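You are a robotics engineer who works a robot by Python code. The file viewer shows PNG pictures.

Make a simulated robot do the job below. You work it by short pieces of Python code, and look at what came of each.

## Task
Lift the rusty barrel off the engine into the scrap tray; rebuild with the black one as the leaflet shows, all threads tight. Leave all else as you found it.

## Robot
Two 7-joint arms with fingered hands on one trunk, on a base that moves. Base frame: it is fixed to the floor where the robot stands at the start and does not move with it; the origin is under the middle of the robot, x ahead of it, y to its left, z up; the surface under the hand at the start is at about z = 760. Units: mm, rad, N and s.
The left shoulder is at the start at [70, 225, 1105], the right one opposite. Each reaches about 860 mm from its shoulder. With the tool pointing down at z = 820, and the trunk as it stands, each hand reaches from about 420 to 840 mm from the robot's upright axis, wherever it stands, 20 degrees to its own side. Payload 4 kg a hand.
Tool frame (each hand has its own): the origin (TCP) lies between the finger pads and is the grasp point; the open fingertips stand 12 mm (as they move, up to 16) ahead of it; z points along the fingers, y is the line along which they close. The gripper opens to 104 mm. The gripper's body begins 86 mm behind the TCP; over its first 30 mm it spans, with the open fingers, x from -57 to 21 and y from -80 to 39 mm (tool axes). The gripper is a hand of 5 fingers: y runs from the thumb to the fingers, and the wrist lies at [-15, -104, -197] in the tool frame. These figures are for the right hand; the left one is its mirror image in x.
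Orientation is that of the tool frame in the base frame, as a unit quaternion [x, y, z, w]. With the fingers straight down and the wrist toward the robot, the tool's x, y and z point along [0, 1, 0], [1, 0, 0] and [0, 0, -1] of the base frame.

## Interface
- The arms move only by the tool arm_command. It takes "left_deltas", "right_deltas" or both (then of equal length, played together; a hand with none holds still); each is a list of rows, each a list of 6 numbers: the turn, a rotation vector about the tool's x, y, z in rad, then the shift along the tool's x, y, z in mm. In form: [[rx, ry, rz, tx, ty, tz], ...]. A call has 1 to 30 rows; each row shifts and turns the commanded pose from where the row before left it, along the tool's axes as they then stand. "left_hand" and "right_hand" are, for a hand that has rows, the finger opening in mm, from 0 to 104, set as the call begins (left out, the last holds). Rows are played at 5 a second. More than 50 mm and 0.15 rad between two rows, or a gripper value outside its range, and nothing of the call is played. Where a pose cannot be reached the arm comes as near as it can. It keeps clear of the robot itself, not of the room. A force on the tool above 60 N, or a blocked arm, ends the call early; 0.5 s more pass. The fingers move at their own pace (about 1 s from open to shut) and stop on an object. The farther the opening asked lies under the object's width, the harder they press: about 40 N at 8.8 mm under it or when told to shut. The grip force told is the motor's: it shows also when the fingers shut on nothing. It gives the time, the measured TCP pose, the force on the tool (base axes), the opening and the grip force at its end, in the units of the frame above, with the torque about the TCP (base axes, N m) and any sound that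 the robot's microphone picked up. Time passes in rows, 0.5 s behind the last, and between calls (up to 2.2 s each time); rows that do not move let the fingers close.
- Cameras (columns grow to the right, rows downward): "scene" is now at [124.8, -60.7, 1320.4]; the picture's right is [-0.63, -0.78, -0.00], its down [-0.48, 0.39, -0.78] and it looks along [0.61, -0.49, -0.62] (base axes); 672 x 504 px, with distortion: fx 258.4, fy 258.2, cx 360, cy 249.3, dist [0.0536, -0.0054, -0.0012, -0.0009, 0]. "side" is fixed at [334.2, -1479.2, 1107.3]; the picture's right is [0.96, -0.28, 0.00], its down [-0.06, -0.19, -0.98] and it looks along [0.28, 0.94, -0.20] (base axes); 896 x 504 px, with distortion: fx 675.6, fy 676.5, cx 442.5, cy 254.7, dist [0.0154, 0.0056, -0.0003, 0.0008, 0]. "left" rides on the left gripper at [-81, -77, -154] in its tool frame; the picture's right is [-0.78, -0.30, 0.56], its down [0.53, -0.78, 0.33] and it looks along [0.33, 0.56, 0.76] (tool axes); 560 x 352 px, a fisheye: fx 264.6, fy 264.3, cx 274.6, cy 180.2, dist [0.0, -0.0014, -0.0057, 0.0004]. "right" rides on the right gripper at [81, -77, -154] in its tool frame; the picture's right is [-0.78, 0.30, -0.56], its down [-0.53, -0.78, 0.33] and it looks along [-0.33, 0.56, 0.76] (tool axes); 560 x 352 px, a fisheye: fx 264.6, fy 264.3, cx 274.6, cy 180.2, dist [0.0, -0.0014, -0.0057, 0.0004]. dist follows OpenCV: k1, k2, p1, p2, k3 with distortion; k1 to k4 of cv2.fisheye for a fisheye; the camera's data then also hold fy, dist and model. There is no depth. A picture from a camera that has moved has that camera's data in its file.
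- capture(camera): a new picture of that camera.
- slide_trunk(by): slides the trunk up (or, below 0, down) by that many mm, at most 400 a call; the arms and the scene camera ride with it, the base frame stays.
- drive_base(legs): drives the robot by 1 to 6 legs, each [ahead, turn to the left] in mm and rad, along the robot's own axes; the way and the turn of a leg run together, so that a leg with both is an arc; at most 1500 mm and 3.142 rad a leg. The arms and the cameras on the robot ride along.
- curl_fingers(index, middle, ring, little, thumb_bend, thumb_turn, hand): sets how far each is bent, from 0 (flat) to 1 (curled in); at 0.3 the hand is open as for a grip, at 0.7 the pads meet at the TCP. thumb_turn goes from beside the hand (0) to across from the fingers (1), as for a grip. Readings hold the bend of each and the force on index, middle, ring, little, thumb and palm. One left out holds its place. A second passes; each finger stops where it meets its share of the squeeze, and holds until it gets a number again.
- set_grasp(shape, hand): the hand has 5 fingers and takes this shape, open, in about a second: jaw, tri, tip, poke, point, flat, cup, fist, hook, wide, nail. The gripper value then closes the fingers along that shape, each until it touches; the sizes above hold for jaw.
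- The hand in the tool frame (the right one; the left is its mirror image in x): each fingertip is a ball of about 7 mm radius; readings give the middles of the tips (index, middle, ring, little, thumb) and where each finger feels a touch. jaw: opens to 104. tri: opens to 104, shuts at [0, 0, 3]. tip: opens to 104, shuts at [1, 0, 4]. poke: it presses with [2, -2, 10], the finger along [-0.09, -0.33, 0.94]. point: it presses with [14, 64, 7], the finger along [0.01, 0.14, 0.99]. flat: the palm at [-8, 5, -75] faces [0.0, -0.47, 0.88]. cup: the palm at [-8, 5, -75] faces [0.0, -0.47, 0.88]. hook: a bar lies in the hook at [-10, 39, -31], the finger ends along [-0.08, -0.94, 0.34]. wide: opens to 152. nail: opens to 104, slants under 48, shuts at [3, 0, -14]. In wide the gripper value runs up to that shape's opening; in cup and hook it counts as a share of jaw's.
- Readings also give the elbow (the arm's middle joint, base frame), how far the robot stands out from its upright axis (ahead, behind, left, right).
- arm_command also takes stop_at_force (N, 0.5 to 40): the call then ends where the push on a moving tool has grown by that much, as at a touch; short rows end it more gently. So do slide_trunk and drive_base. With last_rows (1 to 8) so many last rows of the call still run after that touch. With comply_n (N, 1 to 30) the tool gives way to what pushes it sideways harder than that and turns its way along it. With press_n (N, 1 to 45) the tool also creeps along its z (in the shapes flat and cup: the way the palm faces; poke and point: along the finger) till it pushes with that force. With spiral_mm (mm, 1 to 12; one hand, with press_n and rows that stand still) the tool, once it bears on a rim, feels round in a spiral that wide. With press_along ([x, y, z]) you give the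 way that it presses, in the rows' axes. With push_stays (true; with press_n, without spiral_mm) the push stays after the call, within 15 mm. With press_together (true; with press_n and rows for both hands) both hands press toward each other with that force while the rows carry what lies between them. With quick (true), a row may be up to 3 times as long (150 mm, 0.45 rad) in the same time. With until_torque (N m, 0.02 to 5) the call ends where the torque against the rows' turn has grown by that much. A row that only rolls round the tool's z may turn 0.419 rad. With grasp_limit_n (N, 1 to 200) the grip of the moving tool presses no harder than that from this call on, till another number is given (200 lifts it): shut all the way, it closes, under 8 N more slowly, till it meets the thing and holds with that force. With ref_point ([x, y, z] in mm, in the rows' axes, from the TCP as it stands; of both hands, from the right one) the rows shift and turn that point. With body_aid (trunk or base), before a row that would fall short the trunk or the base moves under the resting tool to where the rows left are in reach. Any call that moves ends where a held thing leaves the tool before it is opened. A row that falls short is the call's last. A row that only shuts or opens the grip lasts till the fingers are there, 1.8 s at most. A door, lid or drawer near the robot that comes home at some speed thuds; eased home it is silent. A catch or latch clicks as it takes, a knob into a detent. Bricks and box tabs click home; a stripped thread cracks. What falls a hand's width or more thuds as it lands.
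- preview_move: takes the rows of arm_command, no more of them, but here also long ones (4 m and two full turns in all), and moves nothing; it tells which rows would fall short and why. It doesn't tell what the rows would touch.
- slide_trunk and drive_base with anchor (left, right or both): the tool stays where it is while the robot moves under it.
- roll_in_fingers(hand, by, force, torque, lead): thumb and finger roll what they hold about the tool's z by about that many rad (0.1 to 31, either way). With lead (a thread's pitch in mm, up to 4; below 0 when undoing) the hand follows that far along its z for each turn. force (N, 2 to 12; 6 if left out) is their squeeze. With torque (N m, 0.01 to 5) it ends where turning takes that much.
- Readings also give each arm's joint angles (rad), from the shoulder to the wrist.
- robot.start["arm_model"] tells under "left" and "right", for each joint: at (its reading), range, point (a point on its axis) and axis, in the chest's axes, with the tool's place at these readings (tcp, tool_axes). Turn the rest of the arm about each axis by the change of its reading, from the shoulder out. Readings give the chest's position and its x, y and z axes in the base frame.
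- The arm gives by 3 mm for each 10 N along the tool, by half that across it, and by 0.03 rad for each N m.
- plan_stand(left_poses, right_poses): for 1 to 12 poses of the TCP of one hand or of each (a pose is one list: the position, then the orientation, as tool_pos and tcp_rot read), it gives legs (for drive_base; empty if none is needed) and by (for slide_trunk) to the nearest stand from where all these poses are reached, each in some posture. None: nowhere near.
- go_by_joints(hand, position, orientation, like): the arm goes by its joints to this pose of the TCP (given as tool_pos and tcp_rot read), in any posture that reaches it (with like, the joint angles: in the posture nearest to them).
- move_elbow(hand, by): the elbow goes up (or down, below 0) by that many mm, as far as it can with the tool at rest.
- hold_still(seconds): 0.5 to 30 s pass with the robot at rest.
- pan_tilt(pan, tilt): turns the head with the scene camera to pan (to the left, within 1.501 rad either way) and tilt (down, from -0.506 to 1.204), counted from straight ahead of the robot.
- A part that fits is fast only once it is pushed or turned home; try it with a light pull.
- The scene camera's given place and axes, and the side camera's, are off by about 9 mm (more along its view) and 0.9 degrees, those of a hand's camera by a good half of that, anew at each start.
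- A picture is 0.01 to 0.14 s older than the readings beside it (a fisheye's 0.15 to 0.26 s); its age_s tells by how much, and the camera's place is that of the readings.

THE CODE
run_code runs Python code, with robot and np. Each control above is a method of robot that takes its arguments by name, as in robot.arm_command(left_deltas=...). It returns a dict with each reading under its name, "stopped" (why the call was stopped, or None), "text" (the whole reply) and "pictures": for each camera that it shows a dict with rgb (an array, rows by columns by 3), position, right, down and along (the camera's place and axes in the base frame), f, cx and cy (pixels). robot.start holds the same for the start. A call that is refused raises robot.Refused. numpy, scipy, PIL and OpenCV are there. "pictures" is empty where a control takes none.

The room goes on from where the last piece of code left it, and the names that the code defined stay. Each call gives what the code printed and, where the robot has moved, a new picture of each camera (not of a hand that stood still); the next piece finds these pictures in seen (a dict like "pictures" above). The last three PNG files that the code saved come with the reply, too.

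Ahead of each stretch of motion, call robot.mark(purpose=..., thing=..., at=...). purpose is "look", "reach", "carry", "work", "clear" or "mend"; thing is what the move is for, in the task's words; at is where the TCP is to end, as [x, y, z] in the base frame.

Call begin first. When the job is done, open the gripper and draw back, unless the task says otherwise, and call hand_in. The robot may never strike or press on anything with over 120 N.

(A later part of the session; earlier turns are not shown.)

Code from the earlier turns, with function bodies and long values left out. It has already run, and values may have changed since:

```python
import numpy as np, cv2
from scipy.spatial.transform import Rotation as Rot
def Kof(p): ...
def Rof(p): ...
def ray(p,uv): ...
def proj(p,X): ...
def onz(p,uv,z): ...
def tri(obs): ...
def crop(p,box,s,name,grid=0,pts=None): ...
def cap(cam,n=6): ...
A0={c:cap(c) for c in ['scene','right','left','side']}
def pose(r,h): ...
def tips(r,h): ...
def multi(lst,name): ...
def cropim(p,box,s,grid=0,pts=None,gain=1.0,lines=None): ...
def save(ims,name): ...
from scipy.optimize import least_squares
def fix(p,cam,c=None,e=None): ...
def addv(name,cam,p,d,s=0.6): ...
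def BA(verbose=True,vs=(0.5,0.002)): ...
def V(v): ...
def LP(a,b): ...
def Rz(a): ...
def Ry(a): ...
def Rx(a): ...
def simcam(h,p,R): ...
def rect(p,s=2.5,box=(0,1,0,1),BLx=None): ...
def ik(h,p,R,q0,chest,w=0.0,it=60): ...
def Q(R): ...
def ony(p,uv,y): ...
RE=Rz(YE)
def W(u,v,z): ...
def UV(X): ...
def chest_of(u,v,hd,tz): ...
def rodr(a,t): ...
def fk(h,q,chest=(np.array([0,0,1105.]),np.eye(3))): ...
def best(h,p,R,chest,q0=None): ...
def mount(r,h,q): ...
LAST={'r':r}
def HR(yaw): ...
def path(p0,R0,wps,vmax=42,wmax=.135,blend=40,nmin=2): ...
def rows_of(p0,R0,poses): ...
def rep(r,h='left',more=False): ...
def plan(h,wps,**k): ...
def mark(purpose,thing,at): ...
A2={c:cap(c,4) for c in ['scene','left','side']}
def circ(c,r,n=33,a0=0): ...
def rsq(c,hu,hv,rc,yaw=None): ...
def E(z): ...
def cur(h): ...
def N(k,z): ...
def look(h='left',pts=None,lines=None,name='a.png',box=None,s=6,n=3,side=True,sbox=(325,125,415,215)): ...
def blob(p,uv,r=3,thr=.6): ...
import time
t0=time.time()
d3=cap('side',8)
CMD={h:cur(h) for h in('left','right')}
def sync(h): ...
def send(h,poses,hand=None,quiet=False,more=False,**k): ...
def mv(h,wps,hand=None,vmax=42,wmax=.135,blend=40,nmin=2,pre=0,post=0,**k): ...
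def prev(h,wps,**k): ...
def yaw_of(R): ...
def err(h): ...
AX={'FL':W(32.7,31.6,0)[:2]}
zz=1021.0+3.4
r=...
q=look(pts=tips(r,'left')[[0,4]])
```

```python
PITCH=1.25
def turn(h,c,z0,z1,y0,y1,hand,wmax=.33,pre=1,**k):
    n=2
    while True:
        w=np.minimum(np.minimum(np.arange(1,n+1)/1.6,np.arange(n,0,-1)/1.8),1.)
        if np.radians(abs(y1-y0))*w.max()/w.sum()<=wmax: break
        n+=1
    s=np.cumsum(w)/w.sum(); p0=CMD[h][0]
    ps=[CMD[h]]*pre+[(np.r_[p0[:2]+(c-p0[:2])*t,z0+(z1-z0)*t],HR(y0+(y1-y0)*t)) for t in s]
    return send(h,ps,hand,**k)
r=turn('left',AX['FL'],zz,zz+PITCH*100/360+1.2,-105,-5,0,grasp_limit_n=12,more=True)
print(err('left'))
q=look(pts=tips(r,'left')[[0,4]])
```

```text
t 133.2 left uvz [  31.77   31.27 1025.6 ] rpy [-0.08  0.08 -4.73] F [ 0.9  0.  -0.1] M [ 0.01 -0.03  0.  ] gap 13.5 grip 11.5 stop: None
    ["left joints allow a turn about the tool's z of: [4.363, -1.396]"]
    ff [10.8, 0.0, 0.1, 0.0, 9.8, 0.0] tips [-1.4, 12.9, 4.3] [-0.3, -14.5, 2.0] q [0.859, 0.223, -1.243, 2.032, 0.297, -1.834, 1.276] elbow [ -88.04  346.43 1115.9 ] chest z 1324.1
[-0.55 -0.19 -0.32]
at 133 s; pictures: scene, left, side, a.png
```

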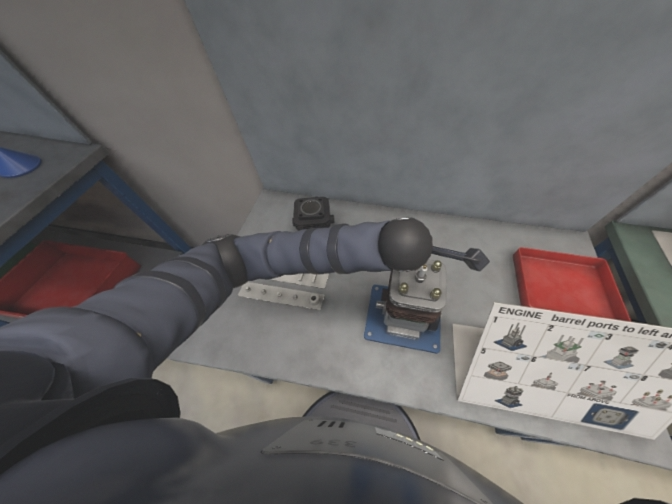

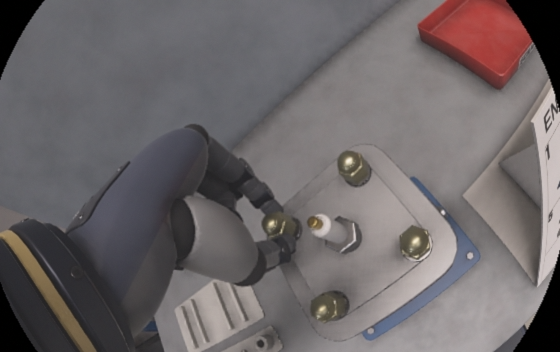

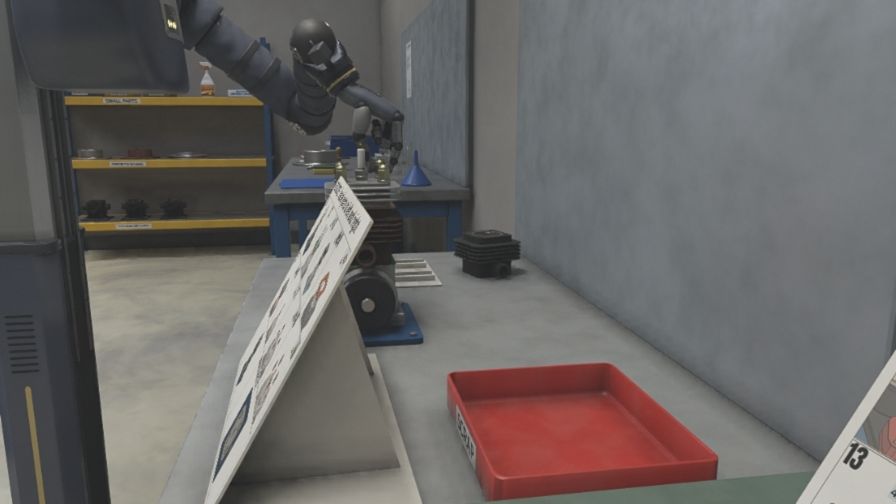

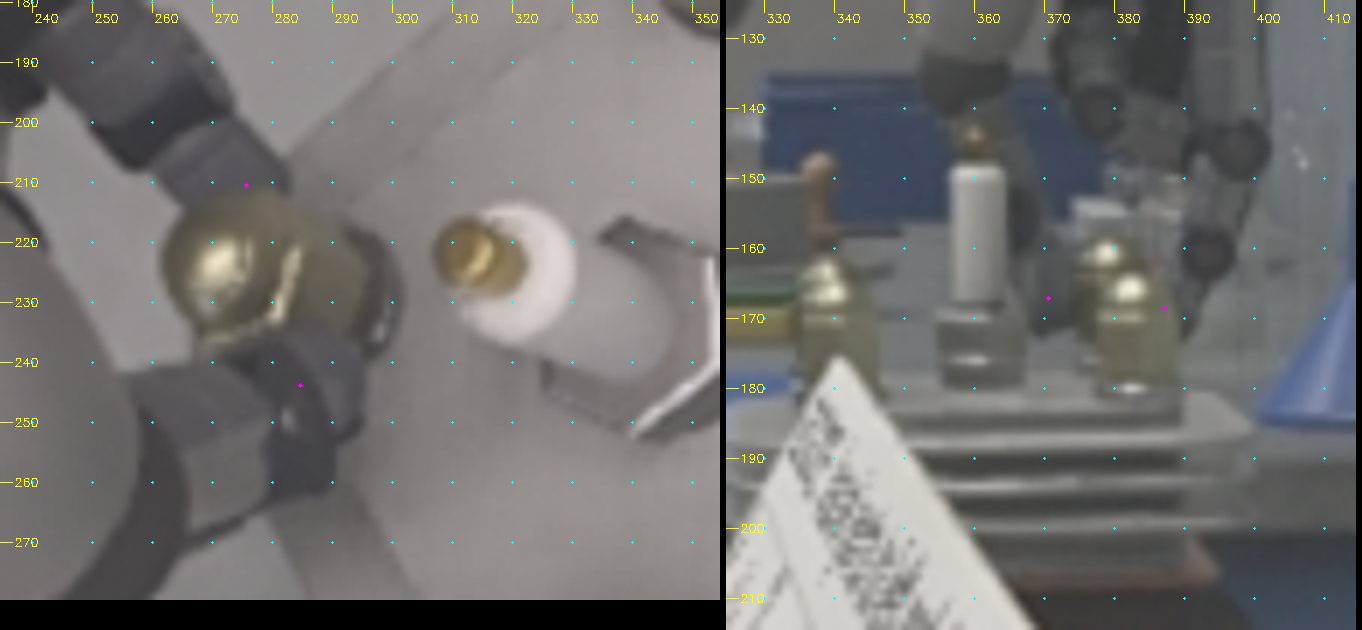

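```python
def nutz(uv0,uv,n=5):
    b=blob(cap('side',n),uv,2); return (uv0[1]-b[1])*1.70,b
print(nutz((379,163.02),(379,161)))
p,R=CMD['left']
r=send('left',[(p+[0,0,2.2],R)],more=True); print(err('left'))
print(nutz((379,163.02),(379,160.5)))
```

```text
(np.float64(4.090514913657787), array([378.87, 160.61]))
t 133.5 left uvz [  31.36   32.23 1027.1 ] rpy [ 0.08  0.08 -4.98] F [-0.5 -0.4 -3.5] M [-0.02  0.01 -0.05] gap 13.4 grip 12.3 stop: None
    ["left joints allow a turn about the tool's z of: [4.363, -1.396]"]
    ff [9.9, 0.1, 0.0, 0.0, 9.6, 0.0] tips [-1.4, 12.9, 4.3] [-0.3, -14.5, 2.0] q [0.862, 0.22, -1.241, 2.03, 0.302, -1.838, 1.272] elbow [ -85.3   344.42 1113.8 ] chest z 1324.0
[-0.75 -0.21 -1.38]
(np.float64(4.092194774346834), array([378.92, 160.61]))
at 134 s; pictures: scene, side
```

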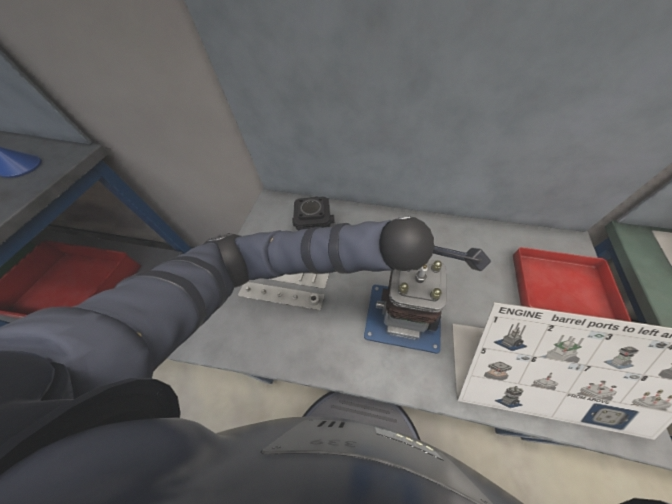

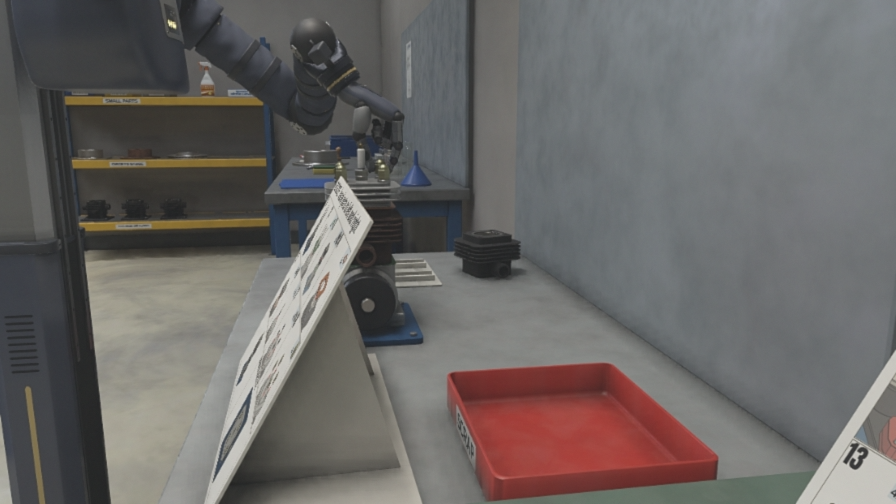

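```python
PITCH=1.45; Z0=1021.0
def undo(k,ya,yb,rise,nmax,uv0=None,first_open=True,h='left',pull=3.4,grip=12):
    c=AX[k]
    for i in range(nmax):
        z=Z0+rise
        if i or first_open:
            r=turn(h,c,CMD[h][0][2],z,yb,ya,26,wmax=.4,quiet=True)
            if r['stopped']: return rise,'stopped'
        d=PITCH*abs(yb-ya)/360
        r=turn(h,c,z,z+d+pull,ya,yb,0,grasp_limit_n=grip,quiet=True); rise+=d
        F=RE.T@np.array(r[h+'_ft_force']); m=''
        if uv0 is not None:
            m,b=nutz(uv0,(uv0[0],uv0[1]-rise/1.7),3); m=round(m,2)
        print(i,'t',r['time_s'],'rise %.2f'%rise,'seen',m,'F',F,'Mz',r[h+'_moment'][2],'gap',r[h+'_finger_gap'],'err',err(h))
        if r['stopped']: return rise,'stopped'
        if F[2]>-1.5: return rise,'free?'
    return rise,'on'
AX['FL']=W(32.3,31.6,0)[:2]
rise,s=undo('FL',-105,-5,4.1,8,(379,163.02)); print(rise,s)
q=look()
```

```text
0 t 138.8 rise 4.50 seen 4.35 F [ 1.2   0.03 -2.9 ] Mz -0.04 gap 12.4 err [ 0.23  0.17 -2.29]
1 t 144.1 rise 4.91 seen 4.57 F [ 0.1  -0.89 -5.4 ] Mz -0.04 gap 13.0 err [-1.78 -0.27 -2.46]
2 t 150.4 rise 5.31 seen 5.12 F [ 0.64 -0.33 -4.1 ] Mz 0.02 gap 14.3 err [-1.21 -1.06 -2.27]
3 t 156.8 rise 5.71 seen 5.92 F [-2.21 -0.95 -5.4 ] Mz -0.04 gap 12.6 err [ 0.14  0.2  -3.49]
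4 t 162.4 rise 6.11 seen 5.94 F [-0.63 -0.67 -5.  ] Mz -0.05 gap 12.5 err [-0.14 -1.27 -3.31]
5 t 168.8 rise 6.52 seen 6.29 F [-0.71 -0.88 -7.6 ] Mz -0.04 gap 10.4 err [-0.59  0.82 -2.06]
6 t 175.2 rise 6.92 seen 9.81 F [ 0.42 -1.06  1.1 ] Mz 0.01 gap 12.8 err [-0.38 -0.28 -2.02]
6.919444444444443 free?
at 175 s; pictures: scene, left, side, a.png
```

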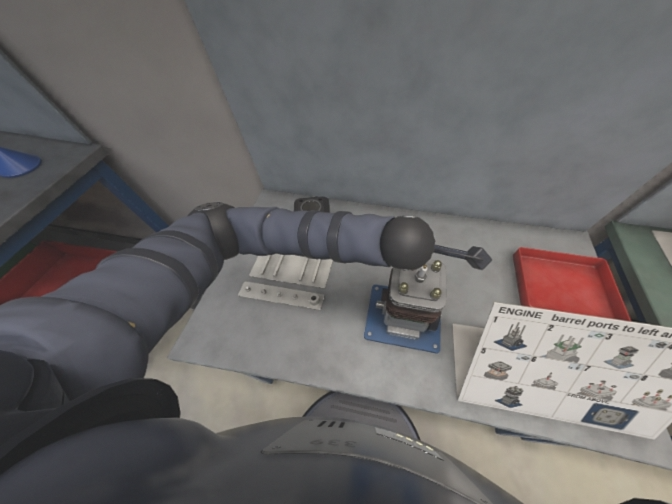

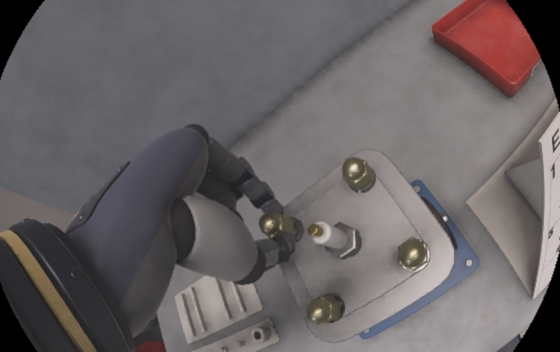

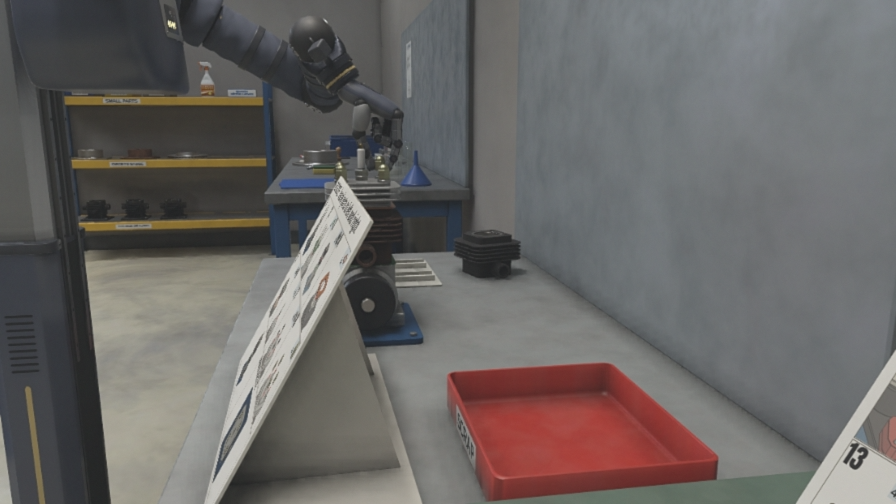

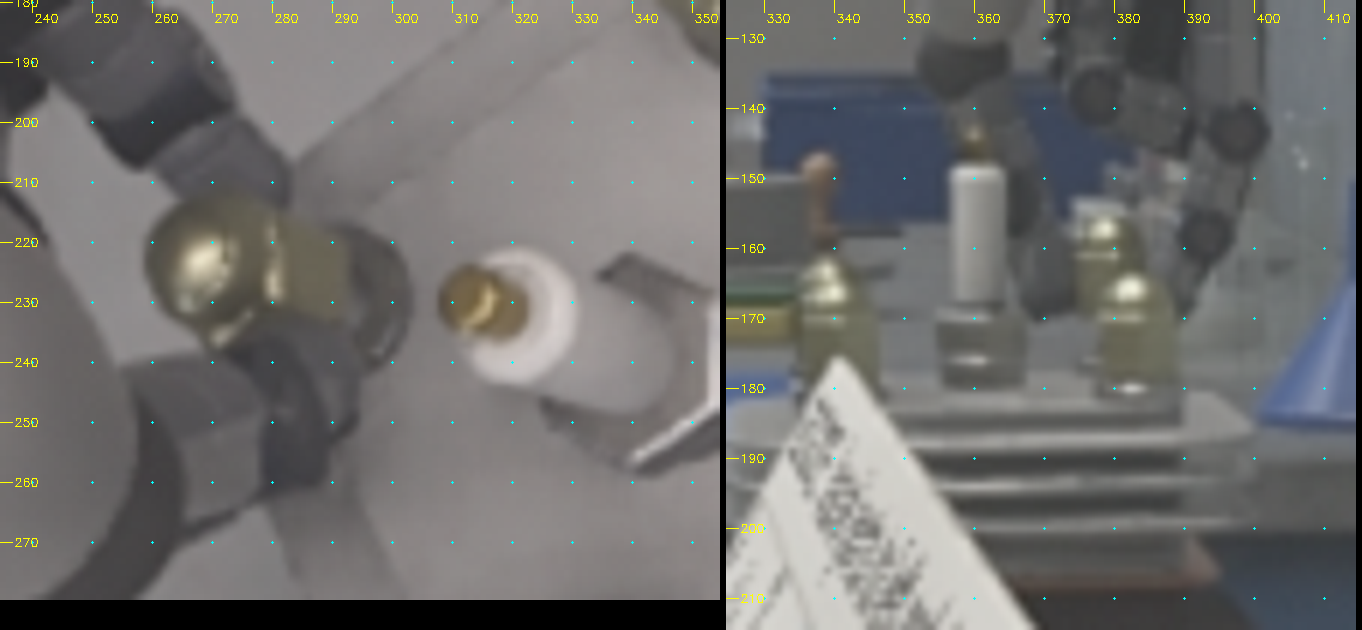

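```python
SPOT={'FL':(-75,195),'NR':(-25,195),'FR':(25,195),'NL':(75,195)}
sync('left'); p,R=CMD['left']; print(UV(p))
mark('carry','far left cap nut',W(*SPOT['FL'],772))
wps=[(np.r_[p[:2],1070],HR(-5)),(W(10,150,1050),HR(-35)),(W(*SPOT['FL'],900),HR(-60)),(W(*SPOT['FL'],784),HR(-60))]
prev('left',wps,blend=25)
r=mv('left',wps,blend=25,more=True); print(err('left'))
q=look(side=False,box=(200,130,400,352),s=4); 
```

```text
[  31.92   31.32 1029.3 ]
14 every row is in reach
t 178.5 left uvz [-72.42 195.83 782.7 ] rpy [  0.11   0.33 -60.52] F [0.  0.6 0. ] M [0.04 0.   0.01] gap 15.2 grip 5.4 stop: None
    ["left joints allow a turn about the tool's z of: [0.349, -2.793]"]
    ff [5.3, 0.0, 0.1, 0.0, 5.3, 0.0] tips [-0.6, 12.5, 3.9] [0.6, -15.0, 2.0] q [0.592, 0.897, -1.583, 1.874, 0.433, -0.457, 0.36] elbow [-210.95  541.12 1139.3 ] chest z 1324.2
[ 2.91  0.36 -1.23]
at 179 s; pictures: scene, left, side, a.png
```

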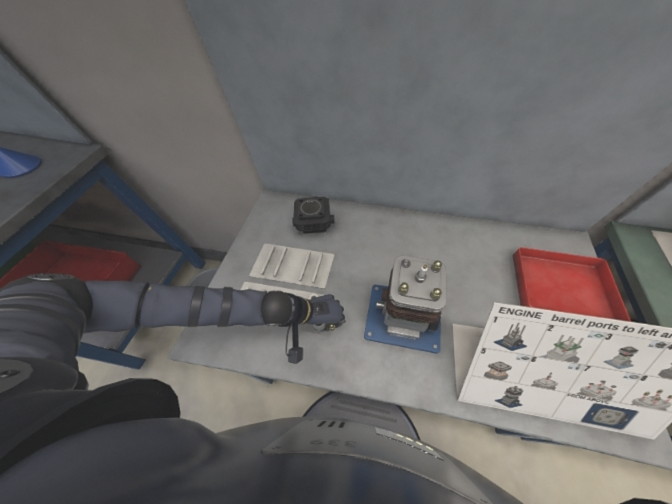

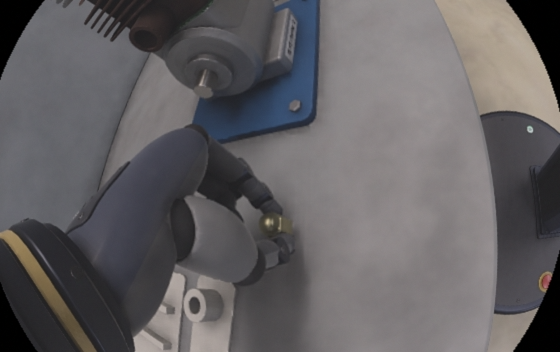

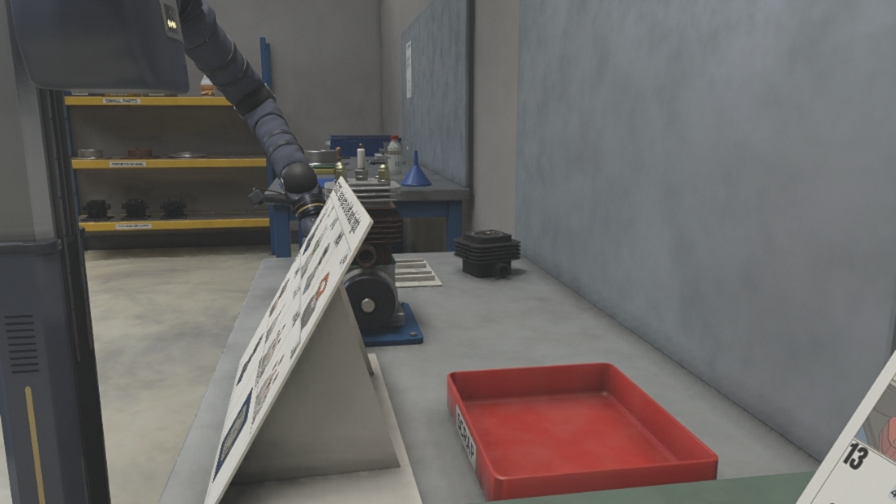

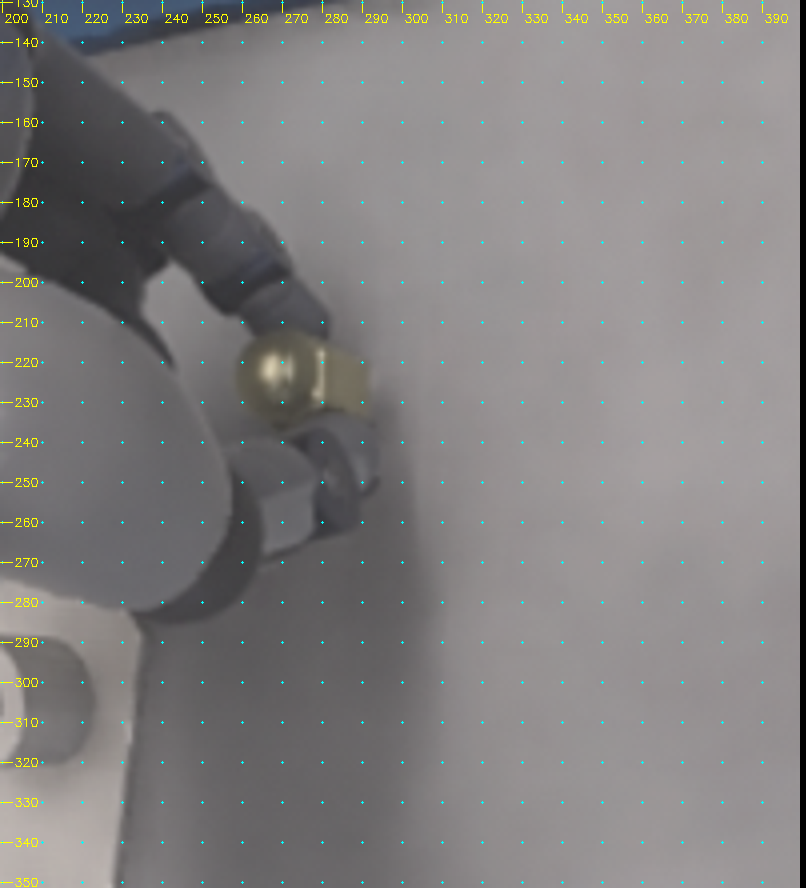

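```python
def down(h,dist,f=2.0,step=2.5,**k):
    p,R=CMD[h]; n=int(np.ceil(dist/step))
    return send(h,[(p-[0,0,dist*(i+1)/n],R) for i in range(n)],stop_at_force=f,**k)
r=down('left',18,2.0,2.5); print(UV(CMD['left'][0]))
q=look(side=False,box=(230,180,330,280),s=8)
```

```text
t 180.5 left uvz [-75.52 195.69 771.7 ] rpy [  0.11   0.33 -60.38] F [-0.5  0.6  0.6] M [0.   0.04 0.  ] gap 12.8 grip 6.2 stop: stopped in row 7 (left hand): the force on the tool changed by as much as was asked; the commanded pose now lies on the row's line, as far along as the tool got
    ["left joints allow a turn about the tool's z of: [0.349, -2.793]", "stopped in row 7 (left hand): the force on the tool changed by as much as was asked; the commanded pose now lies on the row's line, as far along as the tool got"]
[-75.43 196.14 772.29]
at 180 s; pictures: scene, left, side, a.png
```

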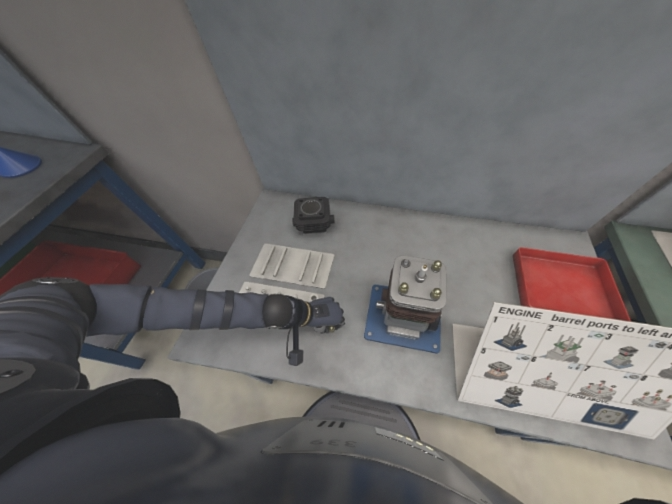

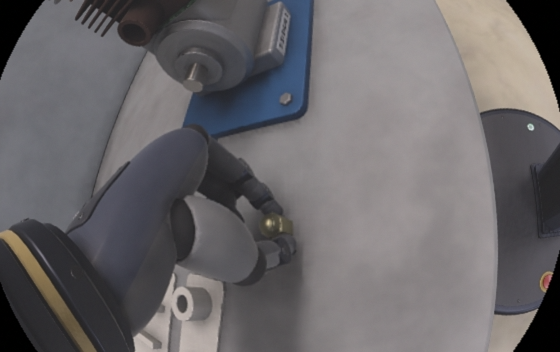

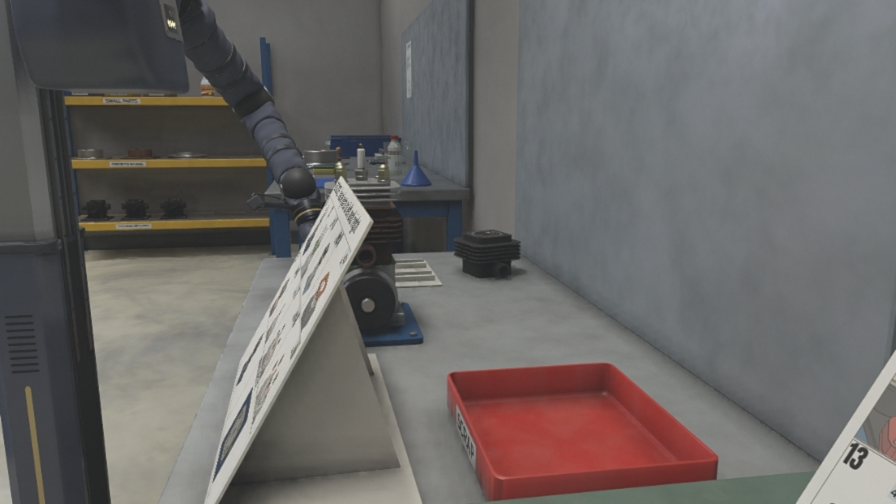

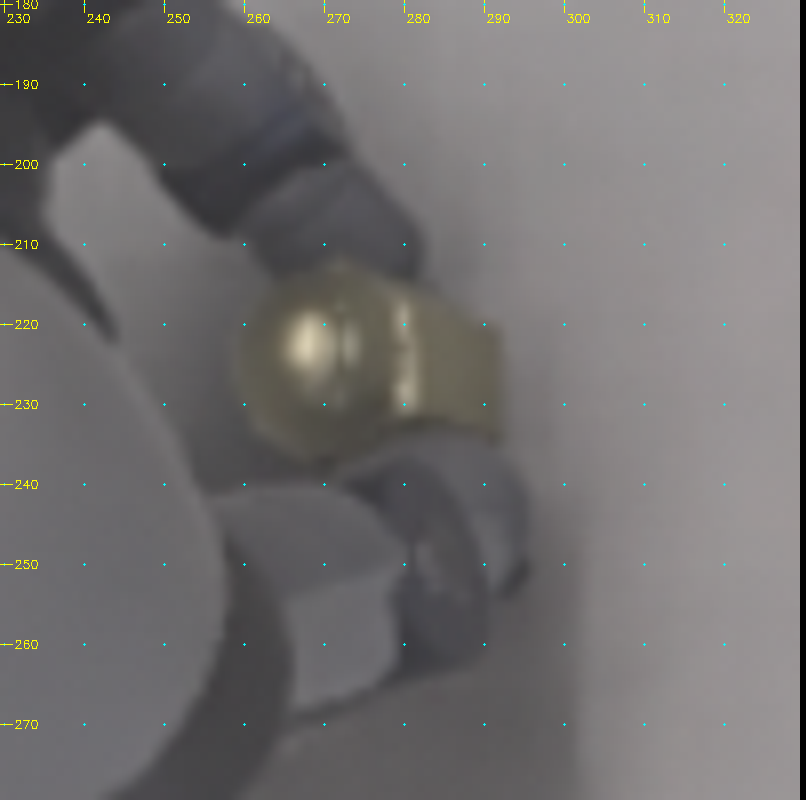

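```python
def hull_c(pts):
    H=cv2.convexHull((np.array(pts)*16).astype(np.float32)); m=cv2.moments(H); return np.array([m['m10'],m['m01']])/m['m00']/16,m['m00']/256
def nutpts(c):
    o=[circ(c,9.3,25),circ(c+[0,0,15.5],9.3,25)]
    for a in np.radians([0,20,40,60,80]): o.append(circ(c+[0,0,17.5+8.2*np.sin(a)],8.2*np.cos(a),25))
    return np.vstack(o)
def findnut(q,c,dbg=None):
    """c: guess of the middle of the nut's bottom face; refines x,y from its brass outline"""
    c=np.array(c,float); uv=proj(q,nutpts(c)); x0,y0=np.maximum((uv.min(0)-9).astype(int),0); x1,y1=(uv.max(0)+10).astype(int)
    im=cv2.resize(q['rgb'][y0:y1,x0:x1].astype(np.float32),None,fx=4,fy=4,interpolation=cv2.INTER_CUBIC)
    yel=(im[...,1]-im[...,2])/(im.mean(2)+20); m=(yel>.5*(np.percentile(yel,20)+np.percentile(yel,88))).astype(np.uint8)
    m=cv2.morphologyEx(m,cv2.MORPH_CLOSE,np.ones((7,7),np.uint8))
    n,lab,stt,_=cv2.connectedComponentsWithStats(m); Y,X=np.nonzero(lab==1+np.argmax(stt[1:,4]))
    pts=np.c_[(X+.5)/4-.5+x0,(Y+.5)/4-.5+y0]; cc,ar=hull_c(pts)
    s=least_squares(lambda d:hull_c(proj(q,nutpts(c+[d[0],d[1],0])))[0]-cc,[0.01,0.01],diff_step=None,x_scale=1,jac=lambda d:np.array([(hull_c(proj(q,nutpts(c+[d[0]+e[0],d[1]+e[1],0])))[0]-hull_c(proj(q,nutpts(c+[d[0],d[1],0])))[0])/.3 for e in([.3,0],[0,.3])]).T)
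    c2=c+[s.x[0],s.x[1],0]; U=proj(q,nutpts(c2))
    if dbg is not None:
        H=cv2.convexHull(U.astype(np.float32)).reshape(-1,2); dbg.append(cropim(q,(x0,y0,x1,y1),7,0,None,1.3,[np.vstack([H,H[:1]])]))
    return c2,ar/hull_c(U)[1]
dbg=[]
for k in('FL','NR','NL'):
    c,a=findnut(V('lf2'),N(k,1008.5),dbg); print(k,UV(c),round(a,2),UV(N(k,0)))
p,R=CMD['left']; NUTAT={'FL':p.copy()}
mark('clear','far left cap nut',p+[0,0,40])
r=send('left',[(p,R)],30,quiet=True)
AX['NR']=W(-33.7,-34.2,0)[:2]
mark('reach','near right cap nut',np.r_[AX['NR'],1022])
wps=[(p+[0,0,150],R),(W(-70,150,1085),HR(-85)),(W(-45,-34,1092),HR(-108)),(np.r_[AX['NR'],1052],HR(-108))]
r=mv('left',wps,blend=45,post=1,more=True); print(err('left'))
q=fix(cap('left',3),'left'); c,a=findnut(q,np.r_[AX['NR'],1008.5],dbg); print(UV(c),a)
save(dbg,'a.png')
```

```text
FL [  32.75   32.25 1008.5 ] 0.89 [32.07 32.85  0.  ]
NR [ -33.71  -33.8  1008.5 ] 0.86 [-33.93 -33.15   0.  ]
NL [ -33.49   32.27 1008.5 ] 0.87 [-33.93  32.85   0.  ]
t 185.9 left uvz [ -32.46  -34.88 1052.9 ] rpy [  -0.09   -0.24 -107.71] F [-0.2  0.1  0.2] M [ 0.   -0.02 -0.01] gap 27.7 grip 0.1 stop: None
    ["left joints allow a turn about the tool's z of: [2.793, -2.967]"]
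    ff [0.1, 0.0, 0.1, 0.0, 0.1, 0.0] tips [0.1, 22.3, 4.4] [-0.4, -22.5, 2.9] q [1.29, 0.293, -1.489, 1.805, 1.571, -1.033, -0.44] elbow [ -25.69  370.41 1235.3 ] chest z 1323.9
[ 0.52 -0.15  0.32]
[ -34.59  -32.29 1008.5 ] 0.8809276194381301
at 186 s; pictures: scene, left, side, a.png
```

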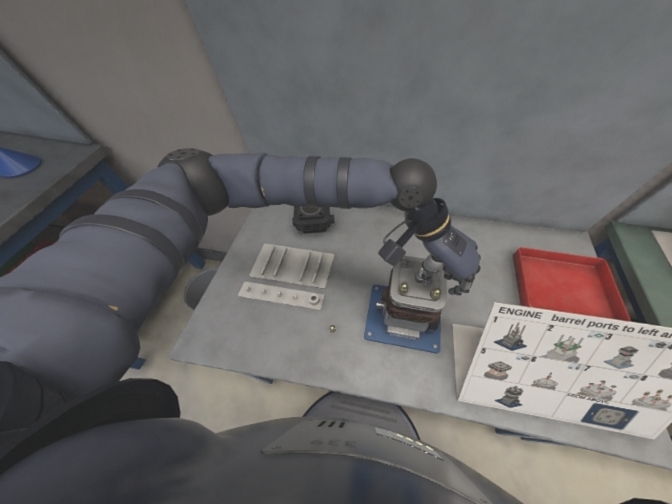

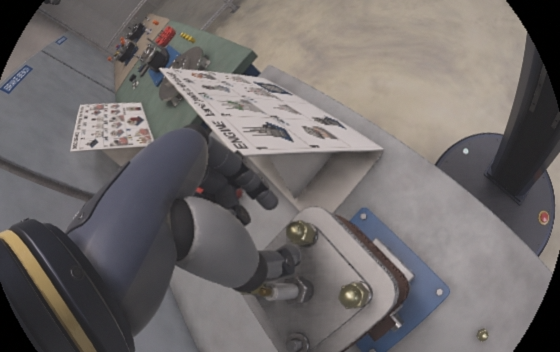

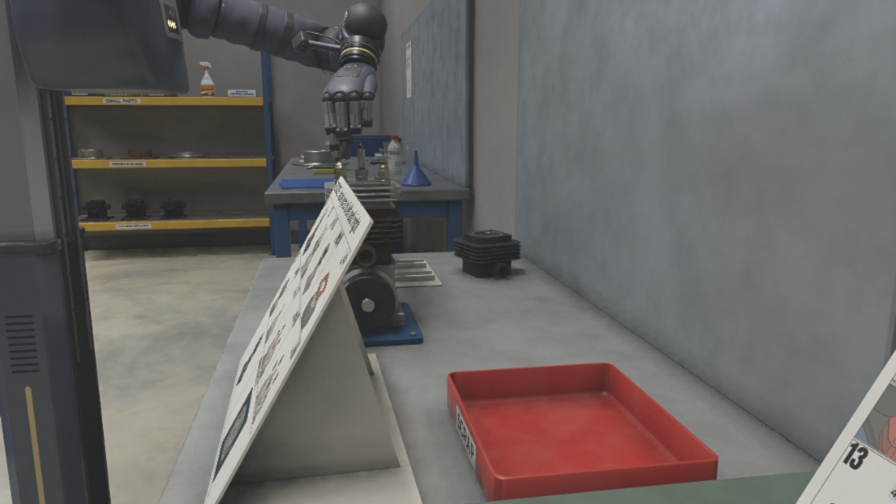

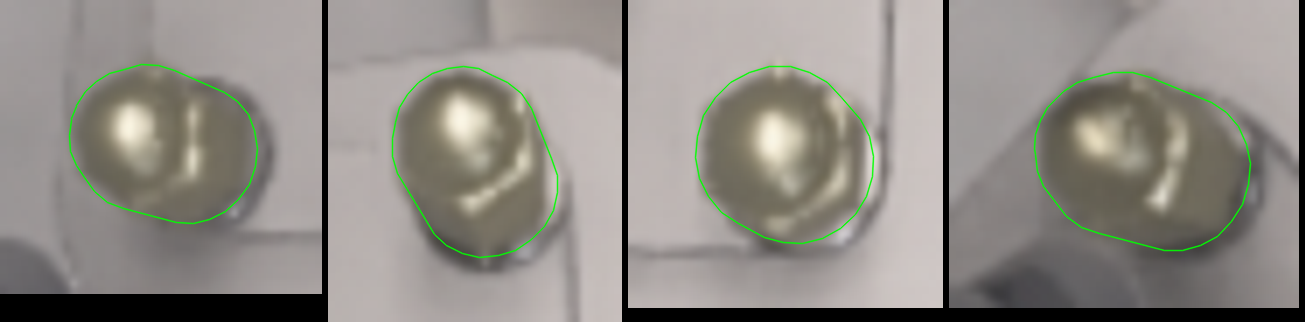

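```python
AX['NR']=W(-34.0,-33.3,0)[:2]
r=mv('left',[(np.r_[AX['NR'],1022],HR(-110))],vmax=8,stop_at_force=4,more=True); print(err('left'))
q=look(box=(200,180,340,320),s=5,sbox=(310,115,400,205))
d3=cap('side',5)
```

```text
t 187.6 left uvz [ -33.4   -33.67 1021.6 ] rpy [  -0.21   -0.14 -109.71] F [-0.5 -0.4  1. ] M [ 0.    0.03 -0.01] gap 27.7 grip 0.1 stop: None
    ["left joints allow a turn about the tool's z of: [2.618, -3.142]"]
    ff [0.0, 0.1, 0.0, 0.0, 0.0, 0.0] tips [0.1, 22.3, 4.4] [-0.4, -22.5, 2.9] q [1.236, 0.288, -1.513, 1.765, 1.56, -1.016, -0.525] elbow [ -31.25  366.08 1221.1 ] chest z 1324.0
[ 1.09 -0.57  0.67]
at 188 s; pictures: scene, left, side, a.png
```

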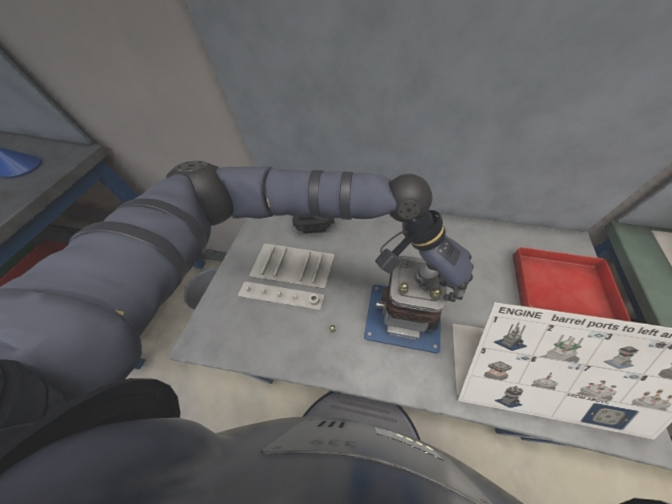

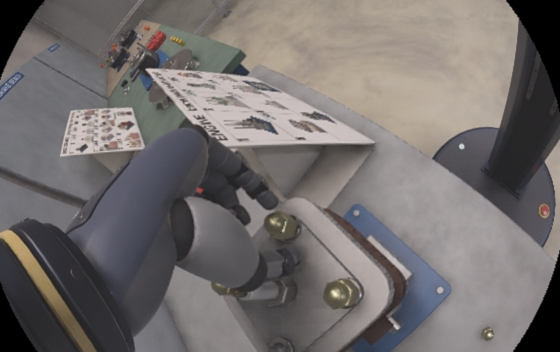

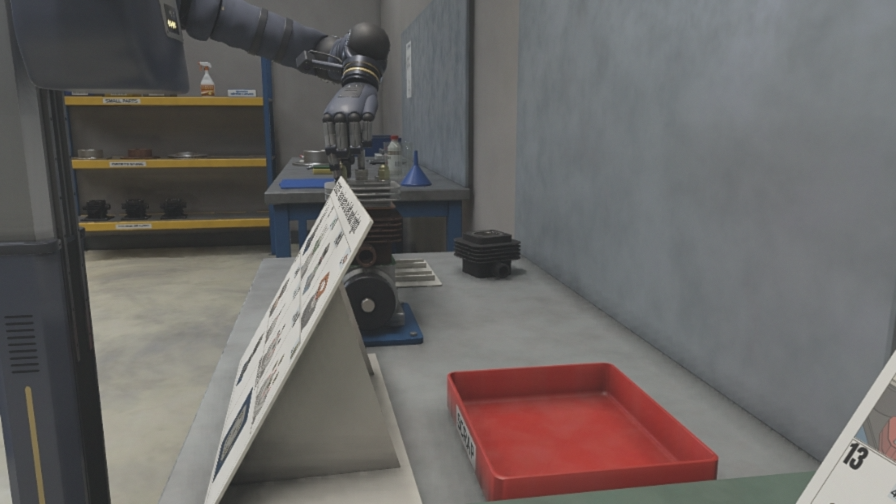

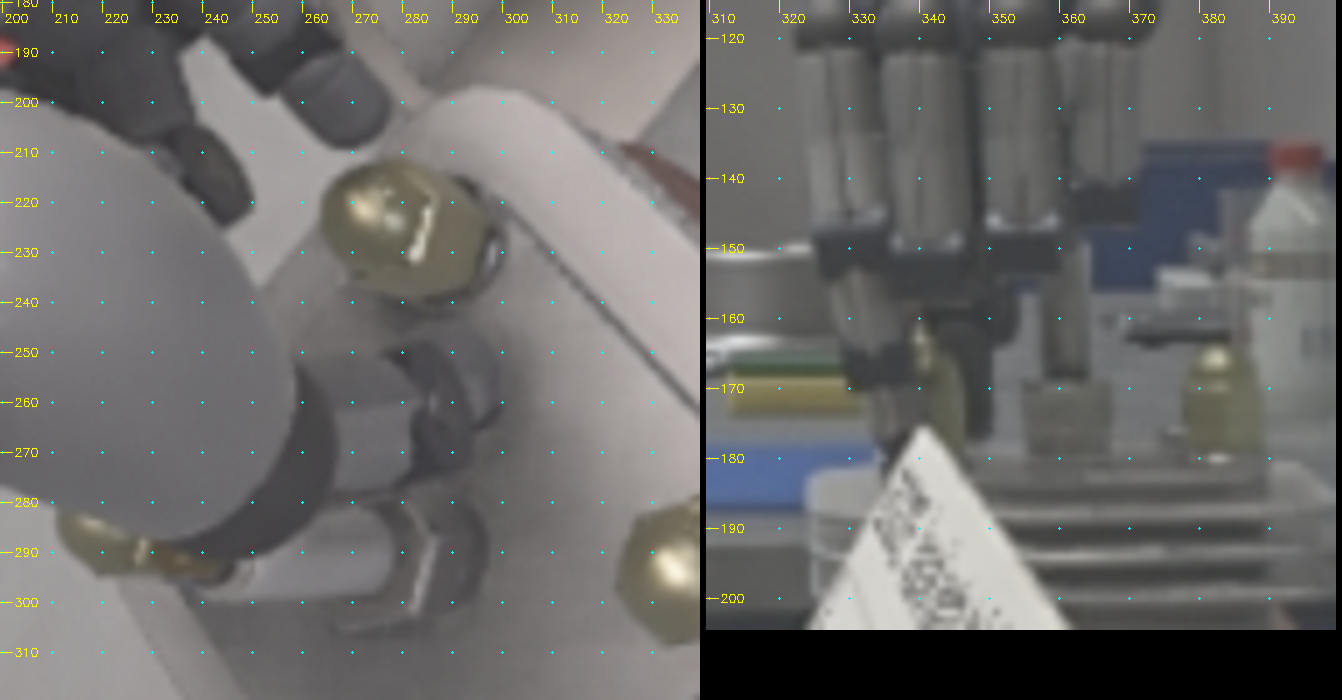

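```python
mark('work','near right cap nut',np.r_[AX['NR'],1030])
Z0=1022.0
r=turn('left',AX['NR'],Z0,Z0+.2,-110,-55,0,wmax=.2,pre=2,grasp_limit_n=16,more=True); print(err('left'))
q=look(box=(200,180,340,320),s=5,sbox=(310,115,400,205))
```

```text
t 190.4 left uvz [ -33.03  -34.24 1023.1 ] rpy [ -0.15  -0.07 -55.1 ] F [-0.4 -1.4  1. ] M [-0.08 -0.01  0.03] gap 9.2 grip 15.9 stop: None
    ["left joints allow a turn about the tool's z of: [3.665, -2.094]"]
    ff [17.1, 0.0, 0.1, 0.1, 15.4, 0.0] tips [-2.6, 12.9, 5.4] [-1.9, -13.1, 3.7] q [1.131, 0.297, -1.52, 2.068, 0.693, -1.239, 0.838] elbow [ -45.69  370.22 1188.7 ] chest z 1324.4
[ 1.57 -0.47  0.39]
at 190 s; pictures: scene, left, side, a.png
```

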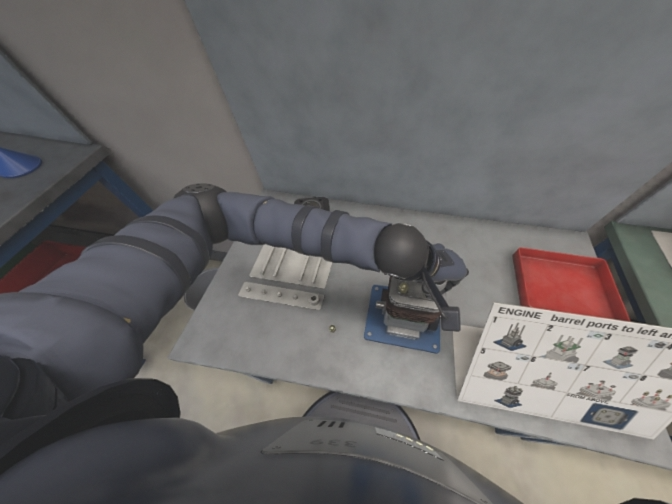

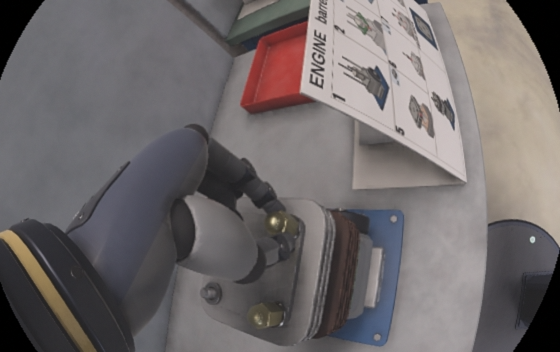

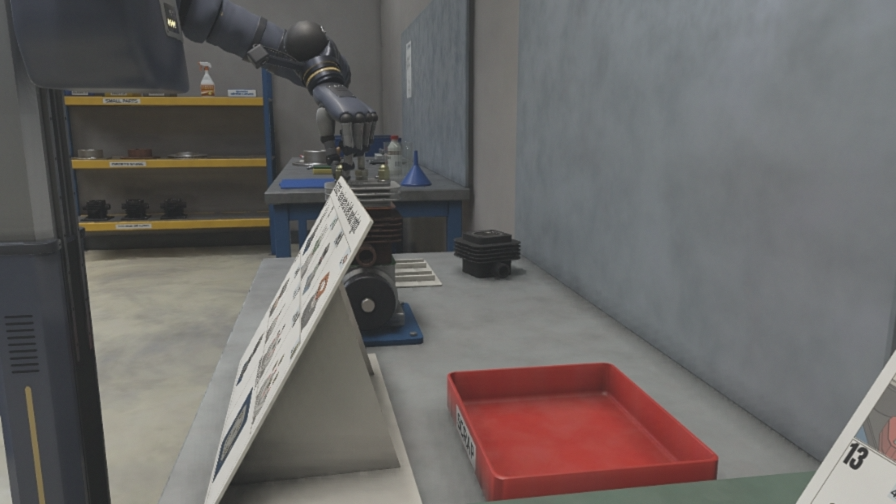

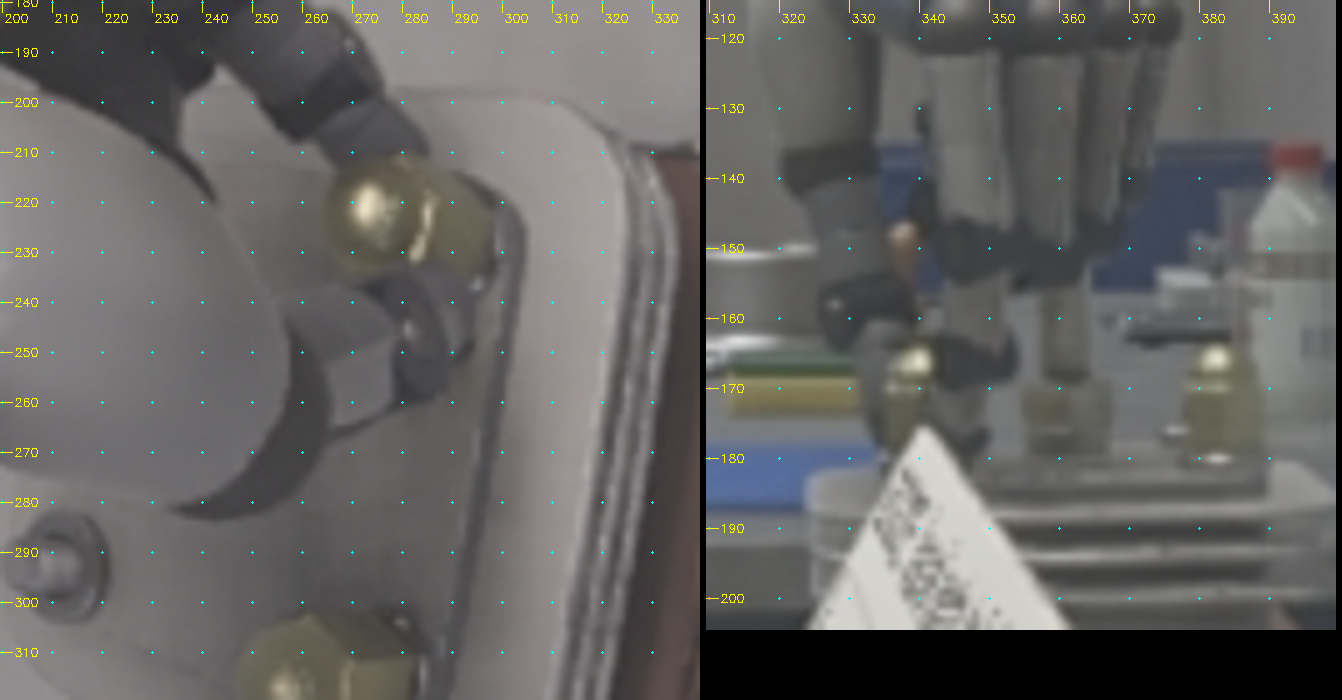

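```python
PITCH=1.4
def undo(k,ya,yb,rise,nmax,h='left',grip=12,pull_from=5.4,first_open=True,opn=25):
    for i in range(nmax):
        c=AX[k]; z=Z0+rise
        if i or first_open:
            r=turn(h,c,CMD[h][0][2],z,yb,ya,opn,wmax=.4,quiet=True)
            if r['stopped']: return rise,'stopped'
        d=PITCH*abs(yb-ya)/360; pull=3.0 if rise+d>pull_from else 0.
        r=turn(h,c,z,z+d+pull,ya,yb,0,wmax=.36,grasp_limit_n=grip,quiet=True); rise+=d
        Fb=np.array(r[h+'_ft_force']); F=RE.T@Fb; tp=np.array(r[h+'_fingertips'])[[0,4]].mean(0)
        AX[k]=c+np.clip(.12*Fb[:2],-.3,.3)
        if i%4==0 or pull: print(i,'t',r['time_s'],'rise %.2f'%rise,'F',F,'Mz',r[h+'_moment'][2],'gap',r[h+'_finger_gap'],'tip',tp,'z %.1f'%r[h+'_tool_pos'][2])
        if r['stopped']: return rise,'stopped'
        if np.hypot(*F[:2])>6: return rise,'side force'
        if pull and F[2]>-1.3: return rise,'free?'
    return rise,'on'
AX['NR']=W(-34.7,-33.6,0)[:2]
rise,s=undo('NR',-115,-55,0.2,34); print(rise,s,UV(np.r_[AX['NR'],0]))
q=look(box=(220,180,340,290),s=6,sbox=(310,125,400,205))
```

```text
0 t 194.8 rise 0.43 F [-2.03  0.18  0.3 ] Mz 0.0 gap 11.4 tip [-1.15 -0.05  4.4 ] z 1022.4
4 t 212.5 rise 1.37 F [-0.33  2.08 -0.5 ] Mz -0.03 gap 13.9 tip [-0.5 -0.5  3.7] z 1022.0
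8 t 230.1 rise 2.30 F [ 0.71 -0.93  0.5 ] Mz -0.03 gap 14.4 tip [-0.55 -1.6   3.3 ] z 1023.7
12 t 247.0 rise 3.23 F [ 0.13 -0.29  0.  ] Mz 0.0 gap 11.7 tip [-0.5  -0.3   3.55] z 1026.1
16 t 264.3 rise 4.17 F [-1.04  0.29 -0.6 ] Mz -0.03 gap 15.3 tip [-0.85 -0.6   2.5 ] z 1025.5
20 t 282.2 rise 5.10 F [-0.31 -0.84 -0.5 ] Mz -0.01 gap 11.5 tip [-0.75  0.1   3.55] z 1026.9
22 t 291.3 rise 5.57 F [-1.37 -2.16 -4.3 ] Mz 0.0 gap 15.1 tip [-0.35 -0.7   3.15] z 1028.2
23 t 296.3 rise 5.80 F [-0.13  0.29 -0.4 ] Mz 0.03 gap 9.9 tip [-0.55  0.45  3.3 ] z 1031.0
5.800000000000001 free? [-35.72 -35.76   0.  ]
at 296 s; pictures: scene, left, side, a.png
```

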